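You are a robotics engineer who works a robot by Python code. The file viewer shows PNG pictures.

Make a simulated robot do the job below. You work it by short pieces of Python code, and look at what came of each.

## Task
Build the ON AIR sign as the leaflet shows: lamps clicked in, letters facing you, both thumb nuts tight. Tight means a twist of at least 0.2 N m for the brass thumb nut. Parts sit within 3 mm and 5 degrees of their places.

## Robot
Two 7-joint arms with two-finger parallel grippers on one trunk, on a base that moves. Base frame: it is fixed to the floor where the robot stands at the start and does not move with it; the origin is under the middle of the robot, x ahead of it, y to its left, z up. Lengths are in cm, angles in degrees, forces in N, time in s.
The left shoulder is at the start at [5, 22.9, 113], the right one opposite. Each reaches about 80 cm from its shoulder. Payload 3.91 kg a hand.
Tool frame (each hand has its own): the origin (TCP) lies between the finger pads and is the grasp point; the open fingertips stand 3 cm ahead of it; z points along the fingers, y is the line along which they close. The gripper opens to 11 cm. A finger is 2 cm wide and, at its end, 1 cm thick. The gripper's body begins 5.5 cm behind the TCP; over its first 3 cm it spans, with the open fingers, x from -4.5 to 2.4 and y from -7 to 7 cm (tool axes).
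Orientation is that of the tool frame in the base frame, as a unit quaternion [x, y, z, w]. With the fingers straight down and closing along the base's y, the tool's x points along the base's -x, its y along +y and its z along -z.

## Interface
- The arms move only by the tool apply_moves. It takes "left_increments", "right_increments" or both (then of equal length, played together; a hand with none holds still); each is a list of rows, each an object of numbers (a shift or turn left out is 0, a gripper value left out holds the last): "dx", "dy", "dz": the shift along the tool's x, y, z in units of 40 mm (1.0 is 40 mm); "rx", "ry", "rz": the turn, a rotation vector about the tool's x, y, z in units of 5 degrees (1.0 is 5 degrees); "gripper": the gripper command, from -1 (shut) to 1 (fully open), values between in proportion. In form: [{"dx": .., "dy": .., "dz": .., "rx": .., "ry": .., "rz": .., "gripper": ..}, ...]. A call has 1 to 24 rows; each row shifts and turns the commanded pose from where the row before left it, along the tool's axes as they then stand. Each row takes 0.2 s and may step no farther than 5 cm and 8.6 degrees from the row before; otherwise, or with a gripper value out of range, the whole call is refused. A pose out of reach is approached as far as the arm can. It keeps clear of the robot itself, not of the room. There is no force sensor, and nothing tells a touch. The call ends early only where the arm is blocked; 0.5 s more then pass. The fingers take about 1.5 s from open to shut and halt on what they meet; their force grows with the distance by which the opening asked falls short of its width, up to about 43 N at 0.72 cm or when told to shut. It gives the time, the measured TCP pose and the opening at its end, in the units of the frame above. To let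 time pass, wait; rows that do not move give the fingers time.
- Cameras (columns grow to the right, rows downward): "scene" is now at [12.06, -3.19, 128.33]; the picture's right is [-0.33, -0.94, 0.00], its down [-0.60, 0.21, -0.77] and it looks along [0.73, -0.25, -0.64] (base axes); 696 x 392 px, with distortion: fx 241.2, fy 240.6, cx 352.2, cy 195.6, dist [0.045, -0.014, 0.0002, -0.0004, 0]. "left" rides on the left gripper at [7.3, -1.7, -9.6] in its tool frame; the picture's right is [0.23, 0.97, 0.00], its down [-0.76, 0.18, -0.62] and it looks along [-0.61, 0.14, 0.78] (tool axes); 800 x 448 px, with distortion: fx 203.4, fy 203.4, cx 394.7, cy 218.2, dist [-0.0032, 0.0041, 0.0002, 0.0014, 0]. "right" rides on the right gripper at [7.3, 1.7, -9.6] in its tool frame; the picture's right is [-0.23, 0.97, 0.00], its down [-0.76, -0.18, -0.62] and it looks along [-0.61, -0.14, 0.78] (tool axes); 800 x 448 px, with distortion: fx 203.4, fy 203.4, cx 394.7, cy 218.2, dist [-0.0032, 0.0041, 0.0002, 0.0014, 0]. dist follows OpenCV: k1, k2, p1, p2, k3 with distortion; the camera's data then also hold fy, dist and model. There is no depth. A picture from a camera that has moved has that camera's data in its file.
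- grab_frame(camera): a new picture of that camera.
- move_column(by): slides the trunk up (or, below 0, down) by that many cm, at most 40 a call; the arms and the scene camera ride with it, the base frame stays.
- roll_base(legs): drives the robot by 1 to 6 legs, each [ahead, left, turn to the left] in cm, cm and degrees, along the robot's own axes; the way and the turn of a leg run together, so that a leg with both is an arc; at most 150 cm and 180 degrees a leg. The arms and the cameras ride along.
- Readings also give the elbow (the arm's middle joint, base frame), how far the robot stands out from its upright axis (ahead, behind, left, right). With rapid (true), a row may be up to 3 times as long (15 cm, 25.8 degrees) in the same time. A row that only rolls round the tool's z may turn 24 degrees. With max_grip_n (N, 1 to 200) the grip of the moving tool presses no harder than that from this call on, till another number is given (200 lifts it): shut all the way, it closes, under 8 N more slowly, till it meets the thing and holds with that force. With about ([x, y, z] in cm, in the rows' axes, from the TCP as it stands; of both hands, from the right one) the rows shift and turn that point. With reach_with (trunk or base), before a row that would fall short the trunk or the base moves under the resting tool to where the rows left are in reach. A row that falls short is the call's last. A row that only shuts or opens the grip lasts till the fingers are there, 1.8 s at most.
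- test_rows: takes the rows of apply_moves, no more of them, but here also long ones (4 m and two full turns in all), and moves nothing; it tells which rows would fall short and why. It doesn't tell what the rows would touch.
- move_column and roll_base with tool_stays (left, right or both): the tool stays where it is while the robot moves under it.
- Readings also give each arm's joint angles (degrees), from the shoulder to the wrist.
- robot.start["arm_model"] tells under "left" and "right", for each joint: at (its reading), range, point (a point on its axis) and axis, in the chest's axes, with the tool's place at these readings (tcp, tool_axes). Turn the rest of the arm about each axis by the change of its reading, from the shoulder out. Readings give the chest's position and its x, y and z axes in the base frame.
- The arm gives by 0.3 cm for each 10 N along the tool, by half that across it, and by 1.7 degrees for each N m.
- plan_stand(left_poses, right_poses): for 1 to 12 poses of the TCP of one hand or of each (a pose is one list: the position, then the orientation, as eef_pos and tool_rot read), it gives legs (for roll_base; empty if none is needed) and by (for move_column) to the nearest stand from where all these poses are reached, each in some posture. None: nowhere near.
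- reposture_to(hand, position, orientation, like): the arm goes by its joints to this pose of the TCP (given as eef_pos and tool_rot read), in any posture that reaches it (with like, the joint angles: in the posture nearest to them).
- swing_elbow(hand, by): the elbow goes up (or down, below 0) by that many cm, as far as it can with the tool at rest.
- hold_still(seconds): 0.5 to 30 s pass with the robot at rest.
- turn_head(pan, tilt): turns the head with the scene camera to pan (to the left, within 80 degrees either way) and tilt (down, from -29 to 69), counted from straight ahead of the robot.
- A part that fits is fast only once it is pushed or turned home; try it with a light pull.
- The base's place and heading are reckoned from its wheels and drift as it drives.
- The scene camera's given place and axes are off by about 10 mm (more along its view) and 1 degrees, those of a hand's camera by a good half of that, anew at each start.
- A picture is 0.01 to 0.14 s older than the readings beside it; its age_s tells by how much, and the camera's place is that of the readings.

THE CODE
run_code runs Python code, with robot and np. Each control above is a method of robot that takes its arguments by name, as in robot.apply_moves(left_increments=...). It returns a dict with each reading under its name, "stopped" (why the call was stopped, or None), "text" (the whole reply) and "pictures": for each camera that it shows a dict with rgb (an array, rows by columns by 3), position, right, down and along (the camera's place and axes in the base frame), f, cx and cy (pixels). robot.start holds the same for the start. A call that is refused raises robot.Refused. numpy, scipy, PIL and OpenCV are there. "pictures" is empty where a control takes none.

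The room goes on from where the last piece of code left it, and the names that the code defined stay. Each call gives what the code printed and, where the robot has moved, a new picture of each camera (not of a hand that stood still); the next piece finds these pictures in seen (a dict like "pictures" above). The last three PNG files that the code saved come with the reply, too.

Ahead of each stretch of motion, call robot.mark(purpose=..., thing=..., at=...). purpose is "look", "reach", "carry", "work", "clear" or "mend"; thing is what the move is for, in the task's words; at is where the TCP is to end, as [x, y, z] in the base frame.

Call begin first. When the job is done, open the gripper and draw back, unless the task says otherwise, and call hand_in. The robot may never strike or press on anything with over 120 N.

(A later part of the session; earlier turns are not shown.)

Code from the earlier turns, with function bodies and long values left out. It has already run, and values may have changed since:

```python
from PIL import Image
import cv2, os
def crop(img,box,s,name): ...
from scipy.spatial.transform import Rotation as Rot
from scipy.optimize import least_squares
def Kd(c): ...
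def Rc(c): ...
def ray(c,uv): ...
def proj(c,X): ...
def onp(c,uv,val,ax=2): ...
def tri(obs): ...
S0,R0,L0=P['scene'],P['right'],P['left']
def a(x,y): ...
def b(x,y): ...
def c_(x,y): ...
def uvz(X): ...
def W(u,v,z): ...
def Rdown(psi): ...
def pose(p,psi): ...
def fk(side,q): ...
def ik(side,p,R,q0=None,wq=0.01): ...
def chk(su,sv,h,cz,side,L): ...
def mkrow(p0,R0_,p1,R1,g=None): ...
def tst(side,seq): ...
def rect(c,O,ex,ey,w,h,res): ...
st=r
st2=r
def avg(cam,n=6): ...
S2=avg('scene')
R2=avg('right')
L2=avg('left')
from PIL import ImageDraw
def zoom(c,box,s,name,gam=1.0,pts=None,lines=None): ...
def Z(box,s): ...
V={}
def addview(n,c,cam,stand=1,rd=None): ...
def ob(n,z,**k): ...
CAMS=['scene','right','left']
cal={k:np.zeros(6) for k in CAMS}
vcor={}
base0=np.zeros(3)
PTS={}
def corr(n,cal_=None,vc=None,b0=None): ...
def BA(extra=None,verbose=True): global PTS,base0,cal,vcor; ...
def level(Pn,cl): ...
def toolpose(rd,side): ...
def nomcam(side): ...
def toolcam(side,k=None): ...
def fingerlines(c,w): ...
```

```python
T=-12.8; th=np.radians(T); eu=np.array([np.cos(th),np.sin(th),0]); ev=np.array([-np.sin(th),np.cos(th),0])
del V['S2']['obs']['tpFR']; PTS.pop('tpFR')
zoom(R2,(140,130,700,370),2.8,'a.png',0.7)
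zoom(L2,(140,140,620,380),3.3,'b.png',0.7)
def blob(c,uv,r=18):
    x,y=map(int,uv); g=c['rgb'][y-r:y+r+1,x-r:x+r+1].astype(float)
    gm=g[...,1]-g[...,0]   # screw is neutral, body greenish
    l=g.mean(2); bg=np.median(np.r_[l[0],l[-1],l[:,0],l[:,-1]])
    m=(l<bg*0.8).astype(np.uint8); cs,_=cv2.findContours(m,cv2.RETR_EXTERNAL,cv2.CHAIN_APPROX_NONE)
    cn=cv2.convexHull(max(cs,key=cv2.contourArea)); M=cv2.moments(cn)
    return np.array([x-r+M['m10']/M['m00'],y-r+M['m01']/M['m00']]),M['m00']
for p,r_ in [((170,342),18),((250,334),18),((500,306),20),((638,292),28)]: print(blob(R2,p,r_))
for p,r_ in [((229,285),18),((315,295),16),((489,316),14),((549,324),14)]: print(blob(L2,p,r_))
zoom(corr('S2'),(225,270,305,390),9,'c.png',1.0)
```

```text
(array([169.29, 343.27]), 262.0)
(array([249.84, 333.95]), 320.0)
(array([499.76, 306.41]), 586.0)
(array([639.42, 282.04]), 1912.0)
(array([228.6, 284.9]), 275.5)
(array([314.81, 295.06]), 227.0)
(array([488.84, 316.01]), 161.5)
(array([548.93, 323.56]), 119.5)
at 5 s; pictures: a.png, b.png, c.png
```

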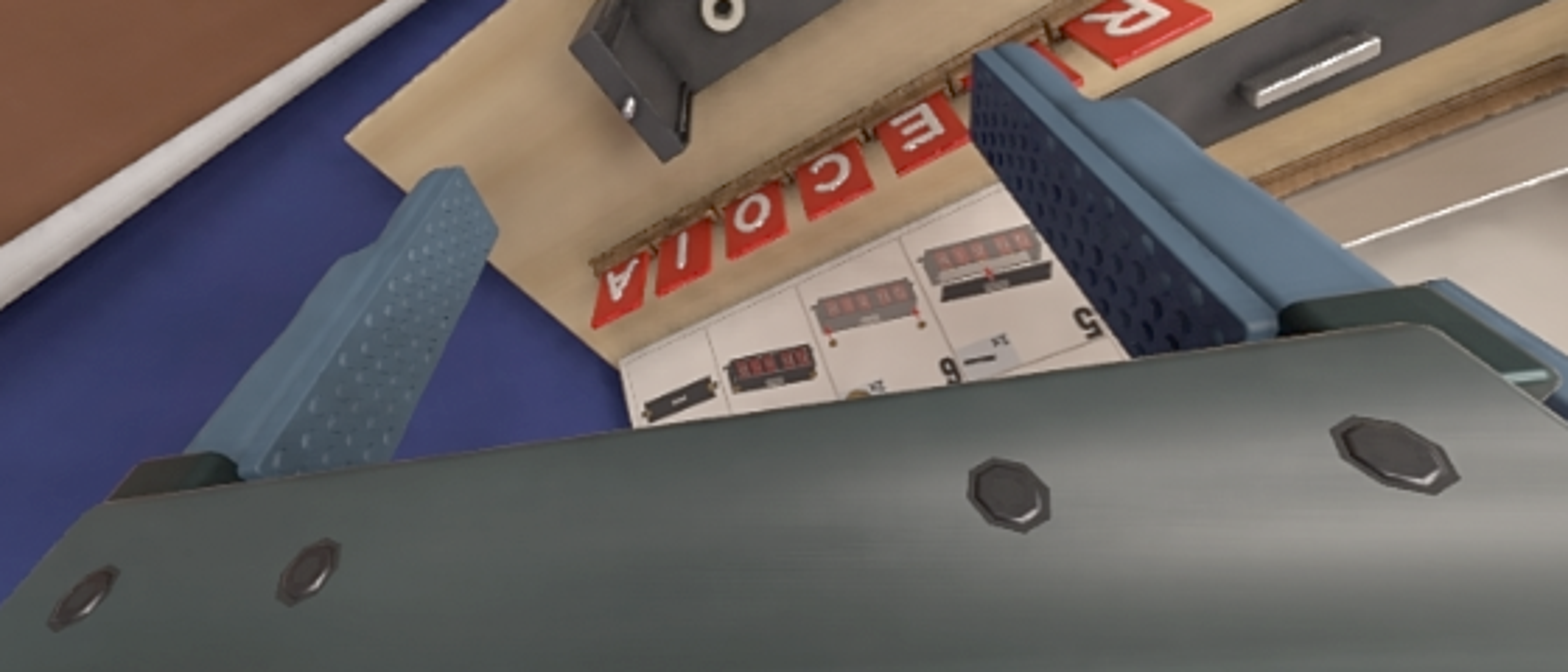

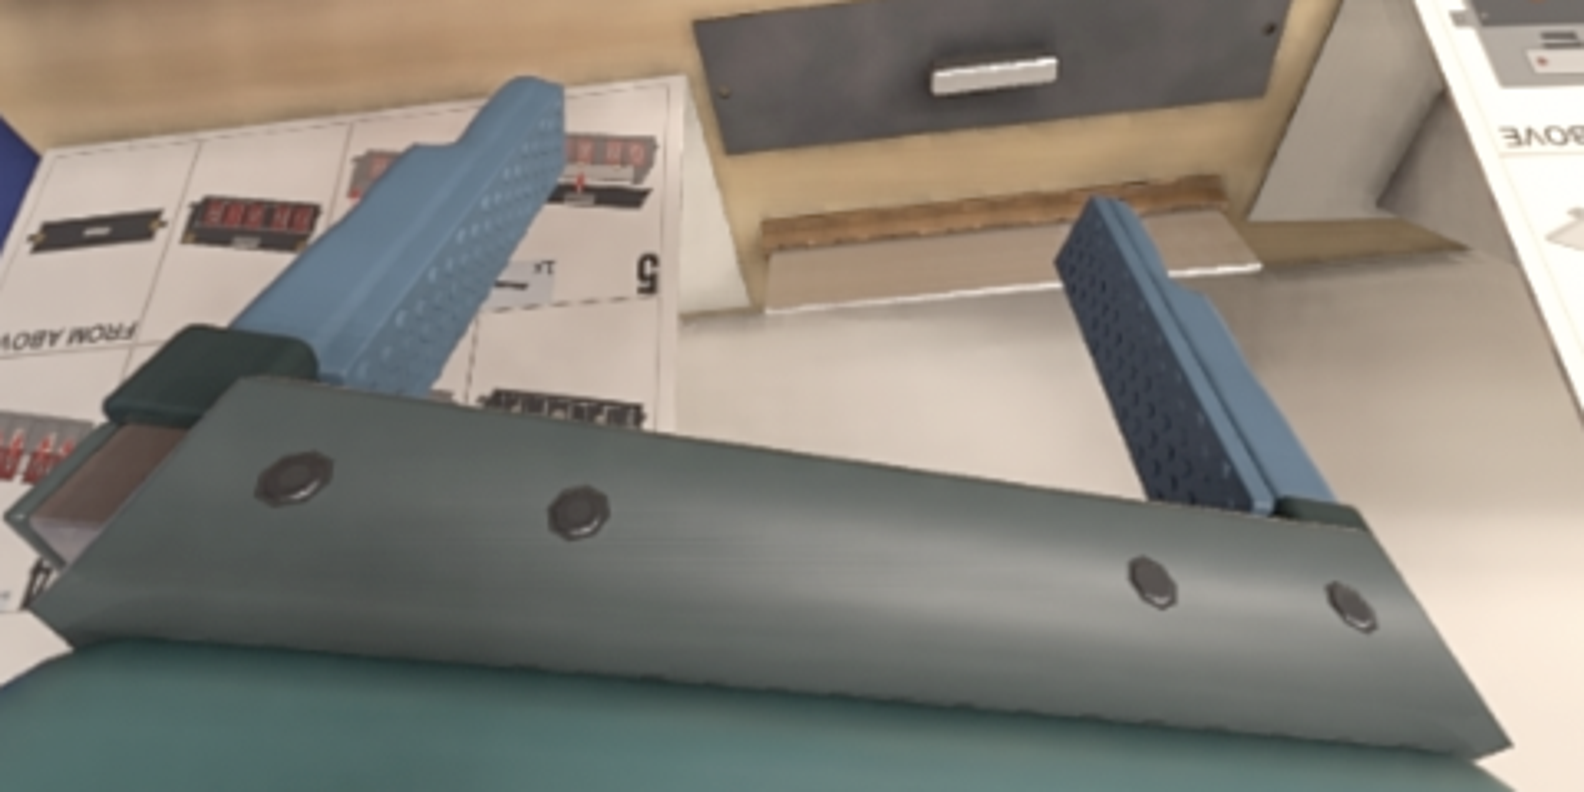

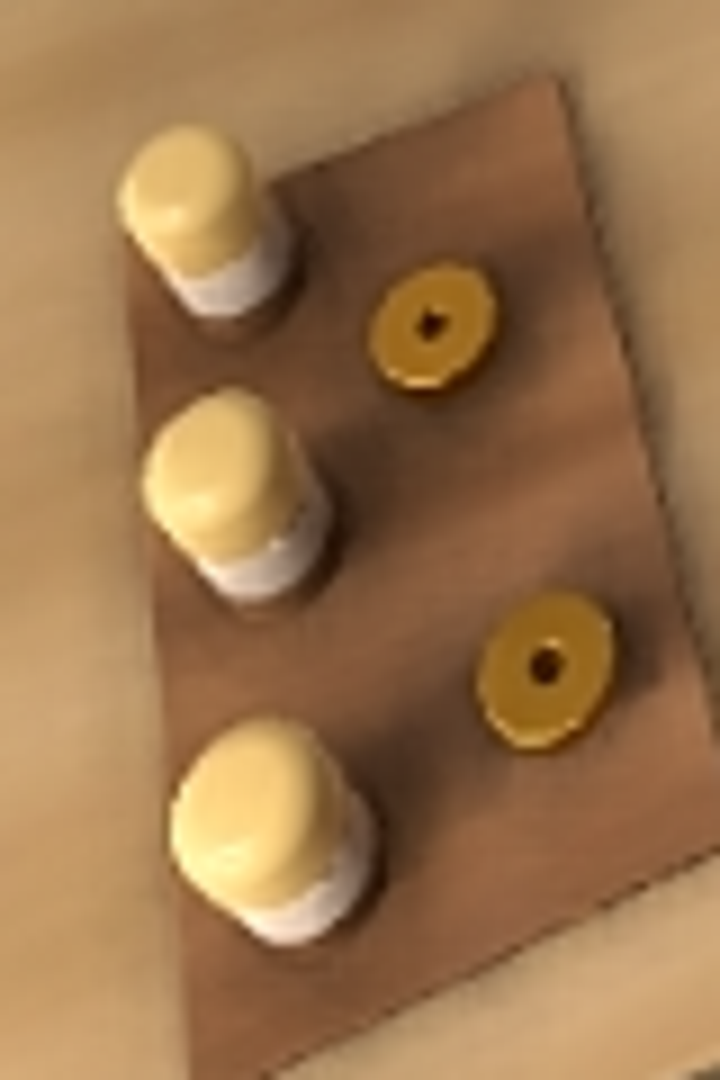

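```python
LOG=[st2]
def fkpose(rd,side):
    x,R,_=fk(side,rd[side+'_joint angles']); u,s,vt=np.linalg.svd(R); return x,Rot.from_matrix(u@vt)
def chest_est(log):
    ps=[];hs=[]
    for rd in log:
        A=np.array(rd['chest axes']); hs.append(np.degrees(np.arctan2(A[0,1],A[0,0]))); ps.append(rd['chest position'])
    return np.mean(ps,0),np.mean(hs)
def campose2tool(c,side):
    n=nomcam(side); R=Rot.from_matrix(Rc(c)@Rc(n).T); return c['position']-R.apply(n['position']),R
def fuse(rd,side,c=None):
    p,R=toolpose(rd,side)
    if c is not None:
        p2,R2_=campose2tool(c,side); return (p+p2)/2,Rot.concatenate([R,R2_]).mean()
    return p,R
def handcam(side,p,R,rgb=None,k=None):
    c=toolcam(side,k); c['position']=p+R.apply(c['position'])
    for a_ in ('right','down','along'): c[a_]=R.apply(c[a_])
    if rgb is not None: c['rgb']=rgb
    return c
for n,v in V.items():
    if v['cam']!='scene': v['tp']=fuse(v['rd'],v['cam'],v['c'])
def corr(n,cal_=None,vc=None,b0=None):
    v=V[n]; k=(cal_ or cal)[v['cam']]; w=(vc if vc is not None else vcor).get(n,np.zeros(6)); Rw=Rot.from_rotvec(np.radians(w[3:]))
    if v['cam']=='scene':
        c=dict(v['c']);R=Rc(c); p=np.array(c['position'],float)+R@k[:3]+w[:3]; R=Rw.as_matrix()@R@Rot.from_rotvec(np.radians(k[3:])).as_matrix()
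    else:
        c=handcam(v['cam'],v['tp'][0]+w[:3],Rw*v['tp'][1],v['c']['rgb'],k); p=c['position']; R=Rc(c)
    if v['stand']==0:
        b=base0 if b0 is None else b0; Q=Rot.from_euler('z',b[2],degrees=True).as_matrix(); p=Q@p+[b[0],b[1],0]; R=Q@R
    c['position']=p;c['right'],c['down'],c['along']=R.T; return c
G=np.array([2.4,2.2,4.5,-6.3, 1.0,0.2,3.0])  # screw x,y1,y2,z ; finger half width, extra gap, tip z
zr=Z((250,60),5); zl=Z((140,140),3.3)
SCR={'right':np.array([(169.3,343.3),(249.8,334.0),(499.8,306.4),(637.4,292.0)]),'left':np.array([(228.6,284.9),(314.8,295.1),(488.8,316.0),(548.9,323.6)])}
TIPS=[('right',11,1,-1,zr(275,648)),('right',11,-1,-1,zr(341,765)),('right',11,1,1,zr(1190,442)),('right',11,-1,1,zr(1183,585)),
      ('left',11,1,-1,zl(563,86)),('left',11,-1,-1,zl(564,150)),('left',11,1,1,zl(1092,197)),('left',11,-1,1,zl(1054,263))]
def gres(g,cl):
    res=[]; tc={s:toolcam(s,cl[s]) for s in SCR}
    for s in SCR:
        res.append((proj(tc[s],[[g[0],y,g[3]] for y in (-g[2],-g[1],g[1],g[2])])-SCR[s]).ravel()/0.5)
    for s,w,sx,sy,uv in TIPS: res.append((proj(tc[s],[sx*g[4],sy*(w/2+g[5]),g[6]])[0]-uv)/0.5)
    res.append([(g[0]-2.4)/.15,(g[4]-1)/.1,g[5]/.4,(g[6]-3)/.12])
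    return np.concatenate(res)
def BA(extra=None,verbose=True):
    global cal,vcor,base0,PTS,G
    vs=[n for n in V if V[n]['obs']]
    names=sorted({a for v in V.values() for a in v['obs'] if sum(a in w['obs'] for w in V.values())>1})
    X0=[PTS[a] if a in PTS else tri([(corr(n),V[n]['obs'][a]) for n in vs if a in V[n]['obs']])[0] for a in names]
    x0=np.r_[np.concatenate([cal[k] for k in CAMS]),base0,G,np.concatenate([vcor.get(n,np.zeros(6)) for n in vs]),np.ravel(X0)]
    def un(x): return {k:x[6*i:6*i+6] for i,k in enumerate(CAMS)},x[18:21],x[21:28],{n:x[28+6*i:34+6*i] for i,n in enumerate(vs)},dict(zip(names,x[28+6*len(vs):].reshape(-1,3)))
    cache={}
    def f(x,rep=False):
        cl,b,g,vc,Pn=un(x); res=[]
        for n in vs:
            ks=[a for a in V[n]['obs'] if a in Pn]
            if ks:
                key=(n,cl[V[n]['cam']].tobytes(),vc[n].tobytes(),b.tobytes())
                if key not in cache:
                    c=corr(n,cl,vc,b); cache[key]=(c['position'],Rc(c))+Kd(c)
                p_,R_,K_,d_=cache[key]
                e=cv2.projectPoints((np.array([Pn[a] for a in ks])-p_)@R_,np.zeros(3),np.zeros(3),K_,d_)[0].reshape(-1,2)-np.array([V[n]['obs'][a] for a in ks])
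                if rep: print(n,'rms %.2f'%np.sqrt((e**2).mean()),vc[n],{a:np.round(q,1).tolist() for a,q in zip(ks,e) if np.abs(q).max()>0.8})
                res.append(e.ravel()/0.35)
            res.append(vc[n]/np.array(V[n].get('sd',[.06]*3+[.07]*3)))
        key=('g',g.tobytes(),cl['left'].tobytes(),cl['right'].tobytes())
        if key not in cache: cache[key]=gres(g,cl)
        res+= [cache[key],cl['scene']/np.array([.8,.8,1.2,.8,.8,.8]),cl['right']/np.array([.4,.4,.8]+[.5]*3),cl['left']/np.array([.4,.4,.8]+[.5]*3),b/np.array([2,2,2.])]
        if extra: res.append(np.array(extra(Pn,cl)))
        return np.concatenate(res)
    s=least_squares(f,x0,loss='soft_l1',f_scale=2.,x_scale=1.,max_nfev=25)
    cal,base0,G,vc_,Pn=un(s.x); PTS.update(Pn); vcor.update(vc_)
    if verbose:
        f(s.x,True); C=np.linalg.inv(s.jac.T@s.jac); sd=np.sqrt(np.diag(C))
        for i,k in enumerate(CAMS): print(k,cal[k],'sd',sd[6*i:6*i+6])
        print('base0',base0,'G',G,'sd',sd[21:28]); print('gres',gres(G,cal)*.5)
BA(level)
for k,p in PTS.items(): print(k,uvz(p))
```

```text
S0 rms 0.31 [ 0.   -0.01 -0.03 -0.    0.04 -0.03] {}
R0 rms 0.36 [-0.02  0.02  0.01  0.02  0.01  0.04] {'lidFR': [1.3, -0.1]}
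L0 rms 0.41 [ 0.01 -0.01 -0.01  0.03 -0.03 -0.  ] {'matBR': [-1.1, -0.6]}
S2 rms 0.28 [ 0.    0.    0.03 -0.01 -0.03  0.03] {}
R2 rms 0.28 [-0.01  0.   -0.01 -0.02  0.    0.  ] {'R_TL': [1.0, 0.3]}
L2 rms 0.21 [ 0.01 -0.    0.01 -0.01  0.02 -0.03] {}
scene [ 0.07 -0.7  -0.41 -1.05  0.11 -0.03] sd [0.14 0.24 0.3  0.17 0.12 0.1 ]
right [ 0.1   0.17  1.44 -0.4  -0.05  0.12] sd [0.02 0.09 0.38 0.13 0.08 0.07]
left [ 0.13 -0.34 -0.38 -0.46  0.3  -0.17] sd [0.02 0.09 0.43 0.14 0.09 0.08]
base0 [ 0.56 -0.43  1.13] G [ 2.39  2.6   4.73 -6.73  0.94  0.28  2.99] sd [0.08 0.08 0.15 0.29 0.03 0.17 0.12]
gres [-0.04  0.17  0.02  0.02  0.06 -0.03 -0.06 -0.17 -0.02 -0.14  0.04  0.06 -0.06  0.23 -0.02 -0.02 -0.09 -0.17 -0.12 -1.34  0.18  0.6   0.1   0.8  -0.11 -0.4
  0.14  4.09 -0.22 -0.24  0.52 -1.21 -0.03 -0.31  0.35 -0.03]
A_TR [ 73.97 -38.85  86.46]
R_TL [73.79  5.52 86.45]
R_TR [73.78  0.61 86.46]
holeL [85.61 29.64 78.89]
holeR [85.81 -2.09 78.89]
leafBL [84.4  -4.07 79.2 ]
lidBL [89.88 30.57 78.89]
lidBR [90.05 -2.89 78.9 ]
lidFL [81.19 30.37 78.9 ]
lidFR [81.45 -3.04 78.89]
matBR [72.17 15.23 78.88]
matFL [55.21 24.95 78.87]
matFR [55.26 15.12 78.87]
nutF [66.49 18.73 80.39]
nutN [58.95 17.78 80.39]
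panelTL [96.91 28.65 86.48]
panelTR [96.94 -1.03 86.47]
screwL [59.73 10.17 79.03]
sockL [60.08  1.69 81.04]
sockM [60.13 -7.84 81.05]
sockR [ 60.15 -17.25  81.06]
studL [59.79  7.99 89.05]
studR [ 59.89 -23.53  89.06]
tableC [ 52.73 -47.79  78.26]
tpBR [77.14 34.65 79.  ]
wLOB [64.17  8.89 87.41]
wROB [ 64.36 -24.44  87.4 ]
wROF [ 55.6  -24.46  87.4 ]
at 5 s; pictures: none, as the robot has not moved
```

```python
del TIPS[5]
BA(level,verbose=False)
z9=Z((225,270),9)
top={}
top['F']=tri([(corr('S2'),z9(182,185)),(corr('L2'),Z((330,0),4)(778,160)),(corr('R2'),Z((470,0),5)(1335,62)),(corr('L0'),c_(1108,715)),(corr('S0'),a(170,603))])
top['M']=tri([(corr('S2'),z9(207,460)),(corr('L0'),c_(1142,660)),(corr('S0'),a(145,672))])
top['N']=tri([(corr('S2'),z9(245,795)),(corr('L0'),c_(1183,598)),(corr('S0'),a(118,752))])
for k,(X,e) in top.items(): print(k,uvz(X),e)
def circ(c,C,r,n=40,R=None):
    t=np.linspace(0,2*np.pi,n+1); d=np.c_[r*np.cos(t),r*np.sin(t),0*t]
    if R is not None: d=R.apply(d)
    return proj(c,np.array(C)+d)
def lamplines(c,xy,prof): return [circ(c,[xy[0],xy[1],z],r) for z,r in prof]
prof=[(78.9,1.2),(80.0,1.2),(81.9,1.2),(84.6,1.2),(85.3,0.7)]
for nm,n,box,s in [('a.png','R2',(650,0,770,60),12),('b.png','L2',(485,10,555,70),14),('c.png','S2',(225,270,305,390),9)]:
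    c=corr(n); zoom(c,box,s,nm,lines=sum([lamplines(c,top[k][0],prof) for k in top],[]))
```

```text
F [69.48 22.47 84.56] [array([-0., -1.]), array([ 0.2, -0.3]), array([-1.2, -0.8]), array([-0.1,  0.3]), array([-0.2,  0.2])]
M [63.32 22.4  84.84] [array([0.2, 0.1]), array([-0.2,  0.3]), array([-0.2,  0.2])]
N [57.52 22.43 84.81] [array([-0.7,  0.5]), array([-0.8, -0.2]), array([-0.2,  0.1])]
at 5 s; pictures: a.png, b.png, c.png
```

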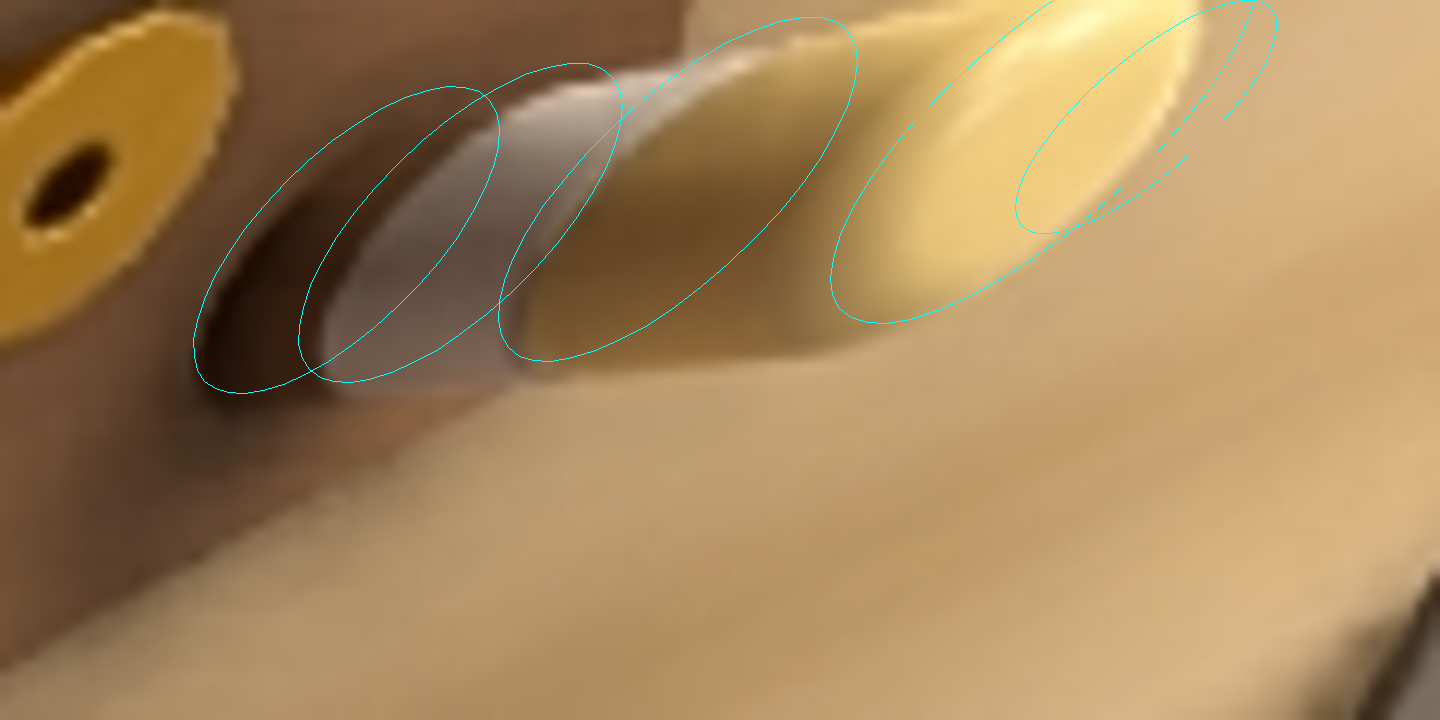

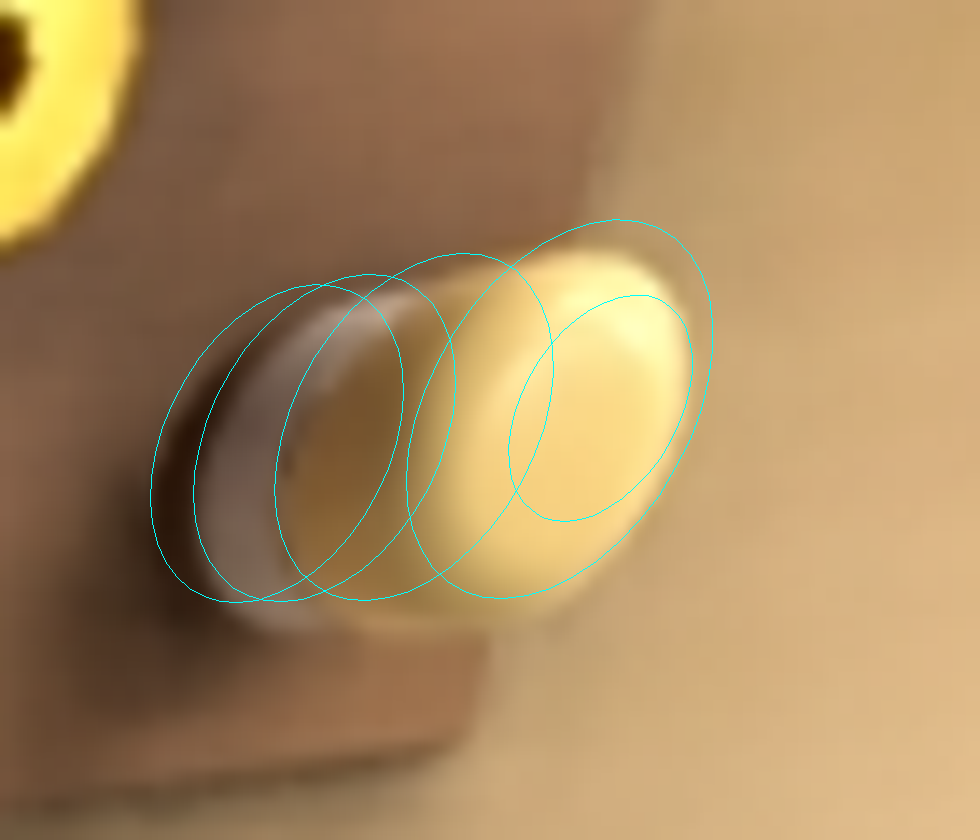

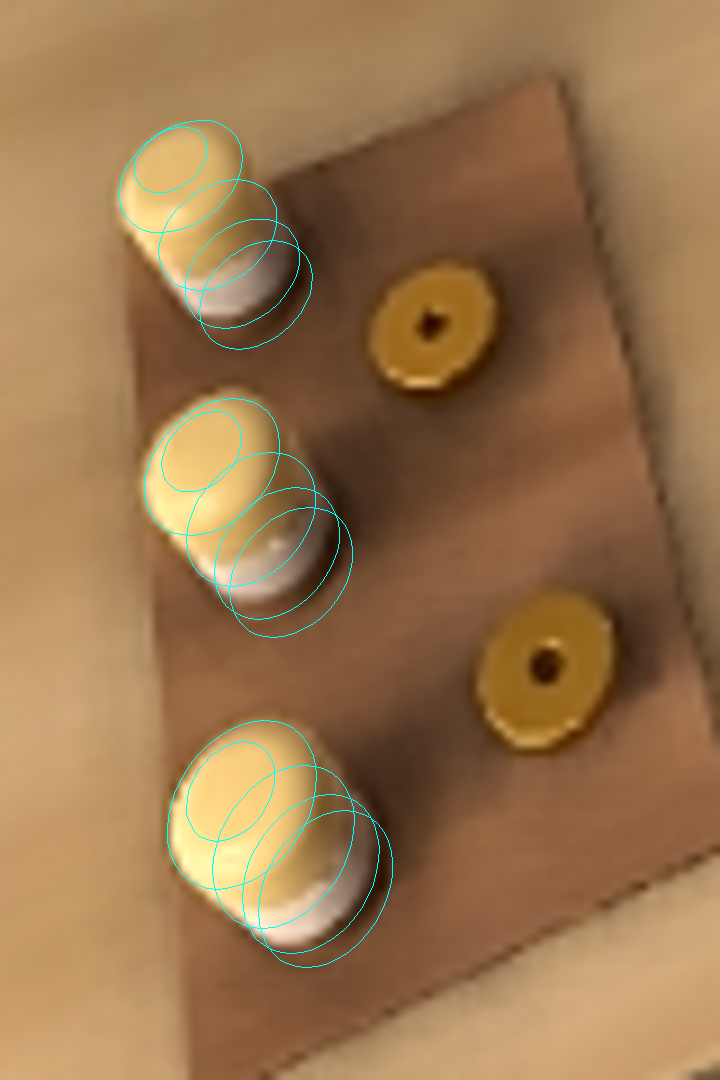

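```python
from scipy.spatial.transform import Slerp
def RD(psi): return Rdown(T+psi)
CH=np.array([33.38,10.03,113.0]); HEAD=-32.75
def fkworld(rd,side):
    x,R=fkpose(rd,side); Q=Rot.from_euler('z',HEAD,degrees=True); return CH+Q.apply(x),Q*R
CMD={s:fkworld(st2,s) for s in ('left','right')}; GRIP={'left':11.,'right':11.}
for s in CMD: print(s,CMD[s][0],st2[s+'_eef_pos'],V[s[0].upper()+'2']['tp'][0],CMD[s][1].as_euler('xyz',degrees=True),V[s[0].upper()+'2']['tp'][1].as_euler('xyz',degrees=True))
def path(side,wps,n=None,vmax=4.0,wmax=7.5,blend=3.0,ease=True,start=None):
    """wps: list of (pos,Rot); returns sampled poses along a blended polyline"""
    Ps=[(start or CMD[side])]+[(np.array(p,float),R) for p,R in wps]
    pts=np.array([p for p,_ in Ps]); Rs=Rot.concatenate([R for _,R in Ps]); m=len(Ps)
    seg=np.linalg.norm(np.diff(pts,axis=0),axis=1); sl=Slerp(np.arange(m),Rs)
    ts=np.linspace(0,m-1,200*(m-1)+1); X=np.array([np.interp(ts,np.arange(m),pts[:,k]) for k in range(3)]).T
    for i in range(1,m-1):
        if min(seg[i-1],seg[i])<1e-6: continue
        d=min(blend,seg[i-1]*.5,seg[i]*.5); t0=i-d/seg[i-1]; t1=i+d/seg[i]
        A=pts[i]+(pts[i-1]-pts[i])*d/seg[i-1]; B=pts[i]+(pts[i+1]-pts[i])*d/seg[i]
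        k=(ts>t0)&(ts<t1); u=np.where(ts[k]<i,.5*(ts[k]-t0)/(i-t0),.5+.5*(ts[k]-i)/(t1-i))[:,None]; X[k]=(1-u)**2*A+2*u*(1-u)*pts[i]+u**2*B
    RR_=sl(ts); ds=np.maximum(np.linalg.norm(np.diff(X,axis=0),axis=1)/vmax,np.degrees((RR_[:-1].inv()*RR_[1:]).magnitude())/wmax)+1e-9
    s=np.r_[0,np.cumsum(ds)]
    if n is None: n=int(np.ceil(s[-1]+(1.5 if ease and s[-1]>.7 else 0)))
    w=np.ones(n)
    if ease and n>=3: w[0]=.45; w[-1]=.3; w[-2]=.75 if n>3 else 1
    f=np.cumsum(w)/w.sum()*s[-1]; tt=np.clip(np.interp(f,s,ts),0,m-1); tt[-1]=m-1
    return [(np.array([np.interp(t,ts,X[:,k]) for k in range(3)]),sl(t)) for t in tt]
def torows(side,poses,grip=None):
    p,R=CMD[side]; rows=[]
    for i,(q,Q) in enumerate(poses):
        g=grip[i] if isinstance(grip,list) else grip
        rows.append(mkrow(p,R,q,Q,None if g is None else max(-1,min(1,2*g/11-1)))); p,R=q,Q
    return rows
def report(r,sides):
    print('t',r['clock'],'stopped:',r['stopped'])
    for s in sides:
        p,R=toolpose(r,s); f,FR=fkworld(r,s); cp,cR=CMD[s]
        print(s,'cmd',uvz(cp),'read-cmd',uvz(p-cp),'fk-cmd',uvz(f-cp),'rot',uvz((R*cR.inv()).as_rotvec(degrees=True)),uvz((FR*cR.inv()).as_rotvec(degrees=True)),'w',r[s+'_width'],'\n   q',r[s+'_joint angles'],'elbow',uvz(np.array(r[s+'_elbow'])),'chest',r['chest position'])
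def run(right=None,left=None,gr=None,gl=None,test=False,quiet=False,**kw):
    global st
    d={s:(ps,g) for s,ps,g in (('right',right,gr),('left',left,gl)) if ps}
    rows={s:torows(s,ps,g) for s,(ps,g) in d.items()}; n=max(len(x) for x in rows.values())
    for s in rows: rows[s]+=[{'dx':0.}]*(n-len(rows[s]))
    if test: print(n,'rows',robot.test_rows(**{s+'_increments':x[:24] for s,x in rows.items()})['text']); return
    for i in range(0,n,24):
        r=robot.apply_moves(**{s+'_increments':x[i:i+24] for s,x in rows.items()},**kw); st=r; LOG.append(r)
        for s,(ps,g) in d.items(): CMD[s]=ps[min(i+24,len(ps))-1]
        if r['stopped']: print(r['text']); break
    if not quiet: report(r,list(d))
    return r
def mark(purpose,thing,p): robot.mark(purpose=purpose,thing=thing,at=[round(float(x),2) for x in p])
pl=path('left',[(W(90,16,103),RD(90))]); pr=path('right',[(W(59.5,-5,98.5),RD(0))],n=len(pl))
run(pr,pl,5,5,test=True)
pr2=path('right',[(W(59.5,-5,98.5),RD(0)),(W(57.6,22.4,93),RD(0)),(W(57.6,22.4,84.6),RD(0)),(W(69.7,22.4,95),RD(0)),(W(69.7,22.4,84.6),RD(0))],n=10)
run([pr[-1]]+pr2[2:],[pl[-1]],test=True)
```

```text
left [ 76.39 -11.33 107.23] [76.33, -11.33, 107.27] [ 76.3  -11.35 107.29] [-179.96   -0.07  147.24] [-179.99   -0.01  147.19]
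right [ 51.38 -27.52 109.77] [51.32, -27.47, 109.85] [ 51.36 -27.47 109.83] [-179.92   -0.05  147.21] [180.     0.04 147.26]
17 rows every row is in reach
9 rows every row is in reach
at 5 s; pictures: scene
```

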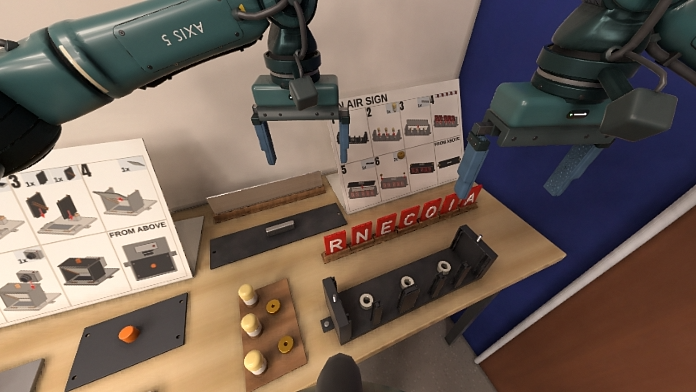

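```python
HEAD=-32.77; CH=np.array([33.34,10.04,113.04])
CMD={s:(fkworld(st2,s)[0],Rdown(HEAD)) for s in ('left','right')}
pl=path('left',[(W(90,16,103),RD(90))]); pr=path('right',[(W(59.5,-5,98.5),RD(0))],n=len(pl))
mark('reach','lamp',W(57.6,22.4,84.6))
r=run(pr,pl,5,5)
def snap(n,cam,k=5):
    c=avg(cam,k); addview(n,c,cam,1,st)
    if cam!='scene': V[n]['tp']=fuse(st,cam,c); V[n]['cmd']=CMD[cam]; V[n]['fk']=fkworld(st,cam); V[n]['w']=st[cam+'_width']
    return c
snap('R3','right');snap('L3','left');snap('S3','scene')
zoom(V['R3']['c'],(150,0,700,300),2.8,'a.png',0.7)
```

```text
t 8.8 stopped: None
right cmd [59.5 -5.  98.5] read-cmd [ 0.12  0.09 -0.04] fk-cmd [-0.06  0.02 -0.01] rot [-0.01  0.11 -0.29] [-0.08  0.24 -0.25] w 4.95 
   q [91.9, 37.9, -83.0, 122.9, -84.1, 96.2, -114.3] elbow [ 45.27 -31.23 113.86] chest [33.39, 10.02, 113.03]
left cmd [ 90.  16. 103.] read-cmd [ 0.09  0.04 -0.22] fk-cmd [ 0.08  0.09 -0.05] rot [-0.07 -0.09  0.21] [-0.03  0.05  0.31] w 5.02 
   q [100.7, 30.2, -91.6, 69.3, -82.6, 96.8, -30.3] elbow [ 73.55  40.74 118.26] chest [33.39, 10.02, 113.03]
at 9 s; pictures: scene, right, left, a.png
```

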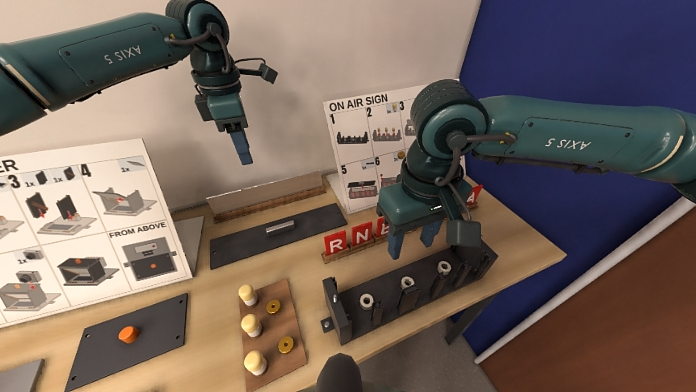

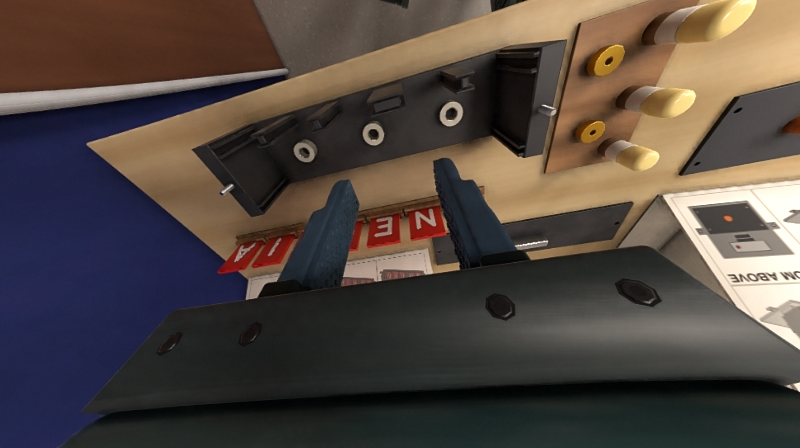

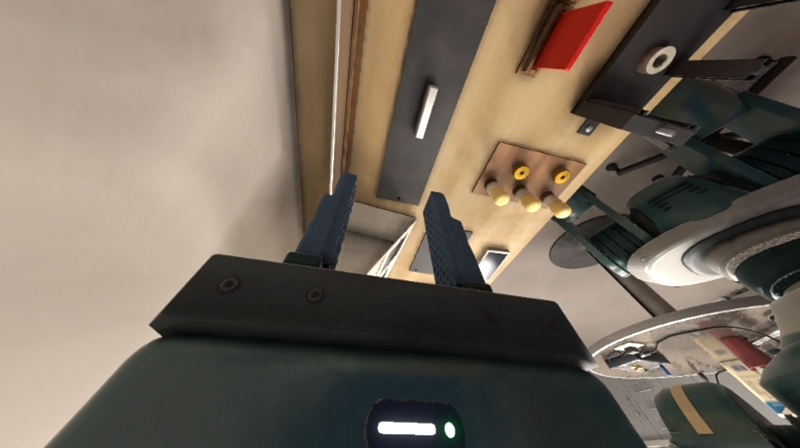

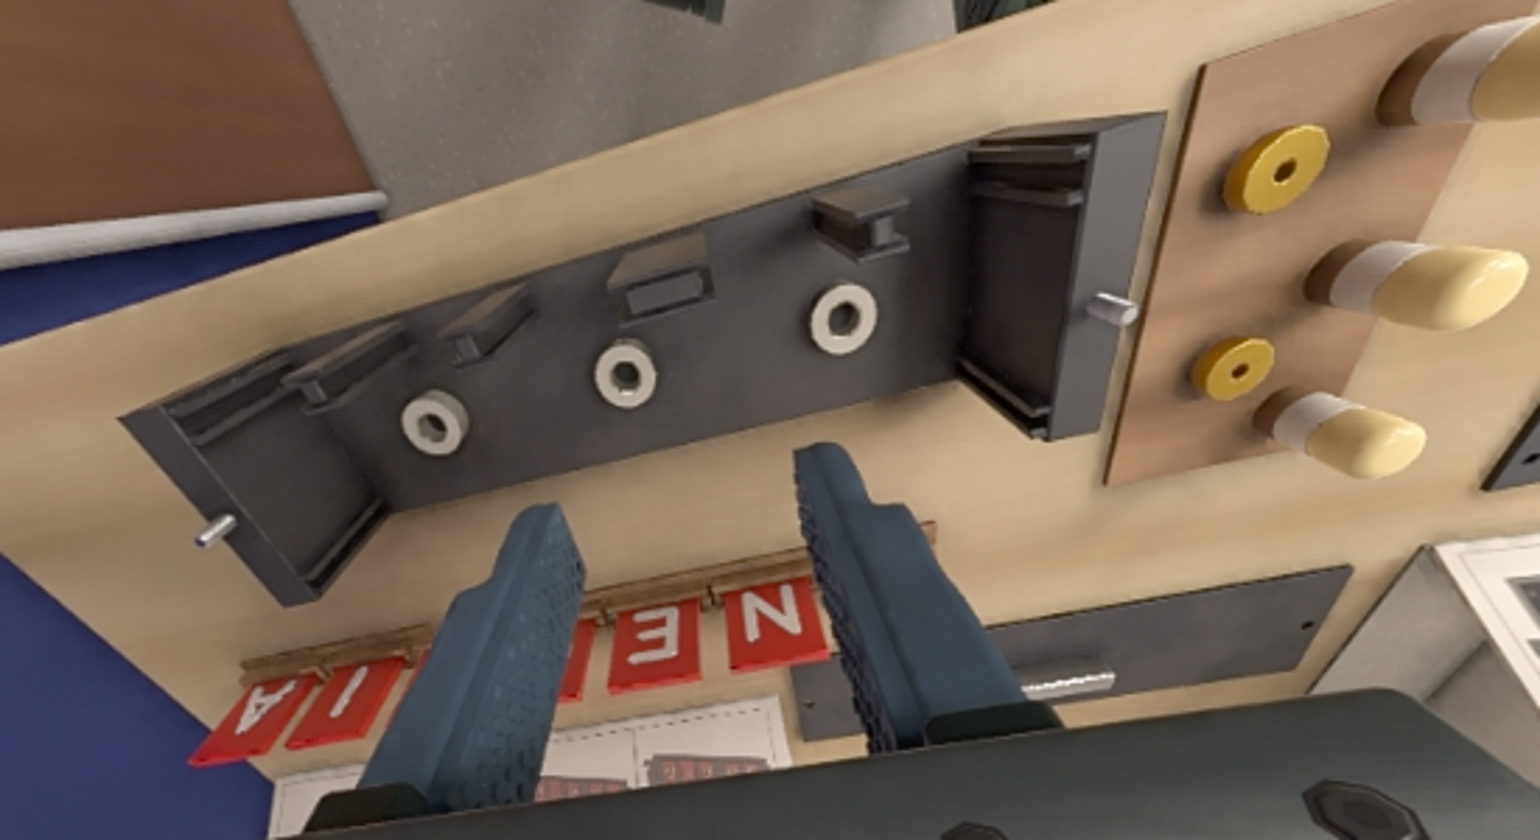

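```python
zoom(V['R3']['c'],(420,0,680,200),6,'a.png',0.6)
zoom(V['R3']['c'],(180,70,440,280),6,'b.png',0.6)
zoom(V['L3']['c'],(310,0,700,260),4,'c.png',0.7)
```

```text
at 9 s; pictures: a.png, b.png, c.png
```

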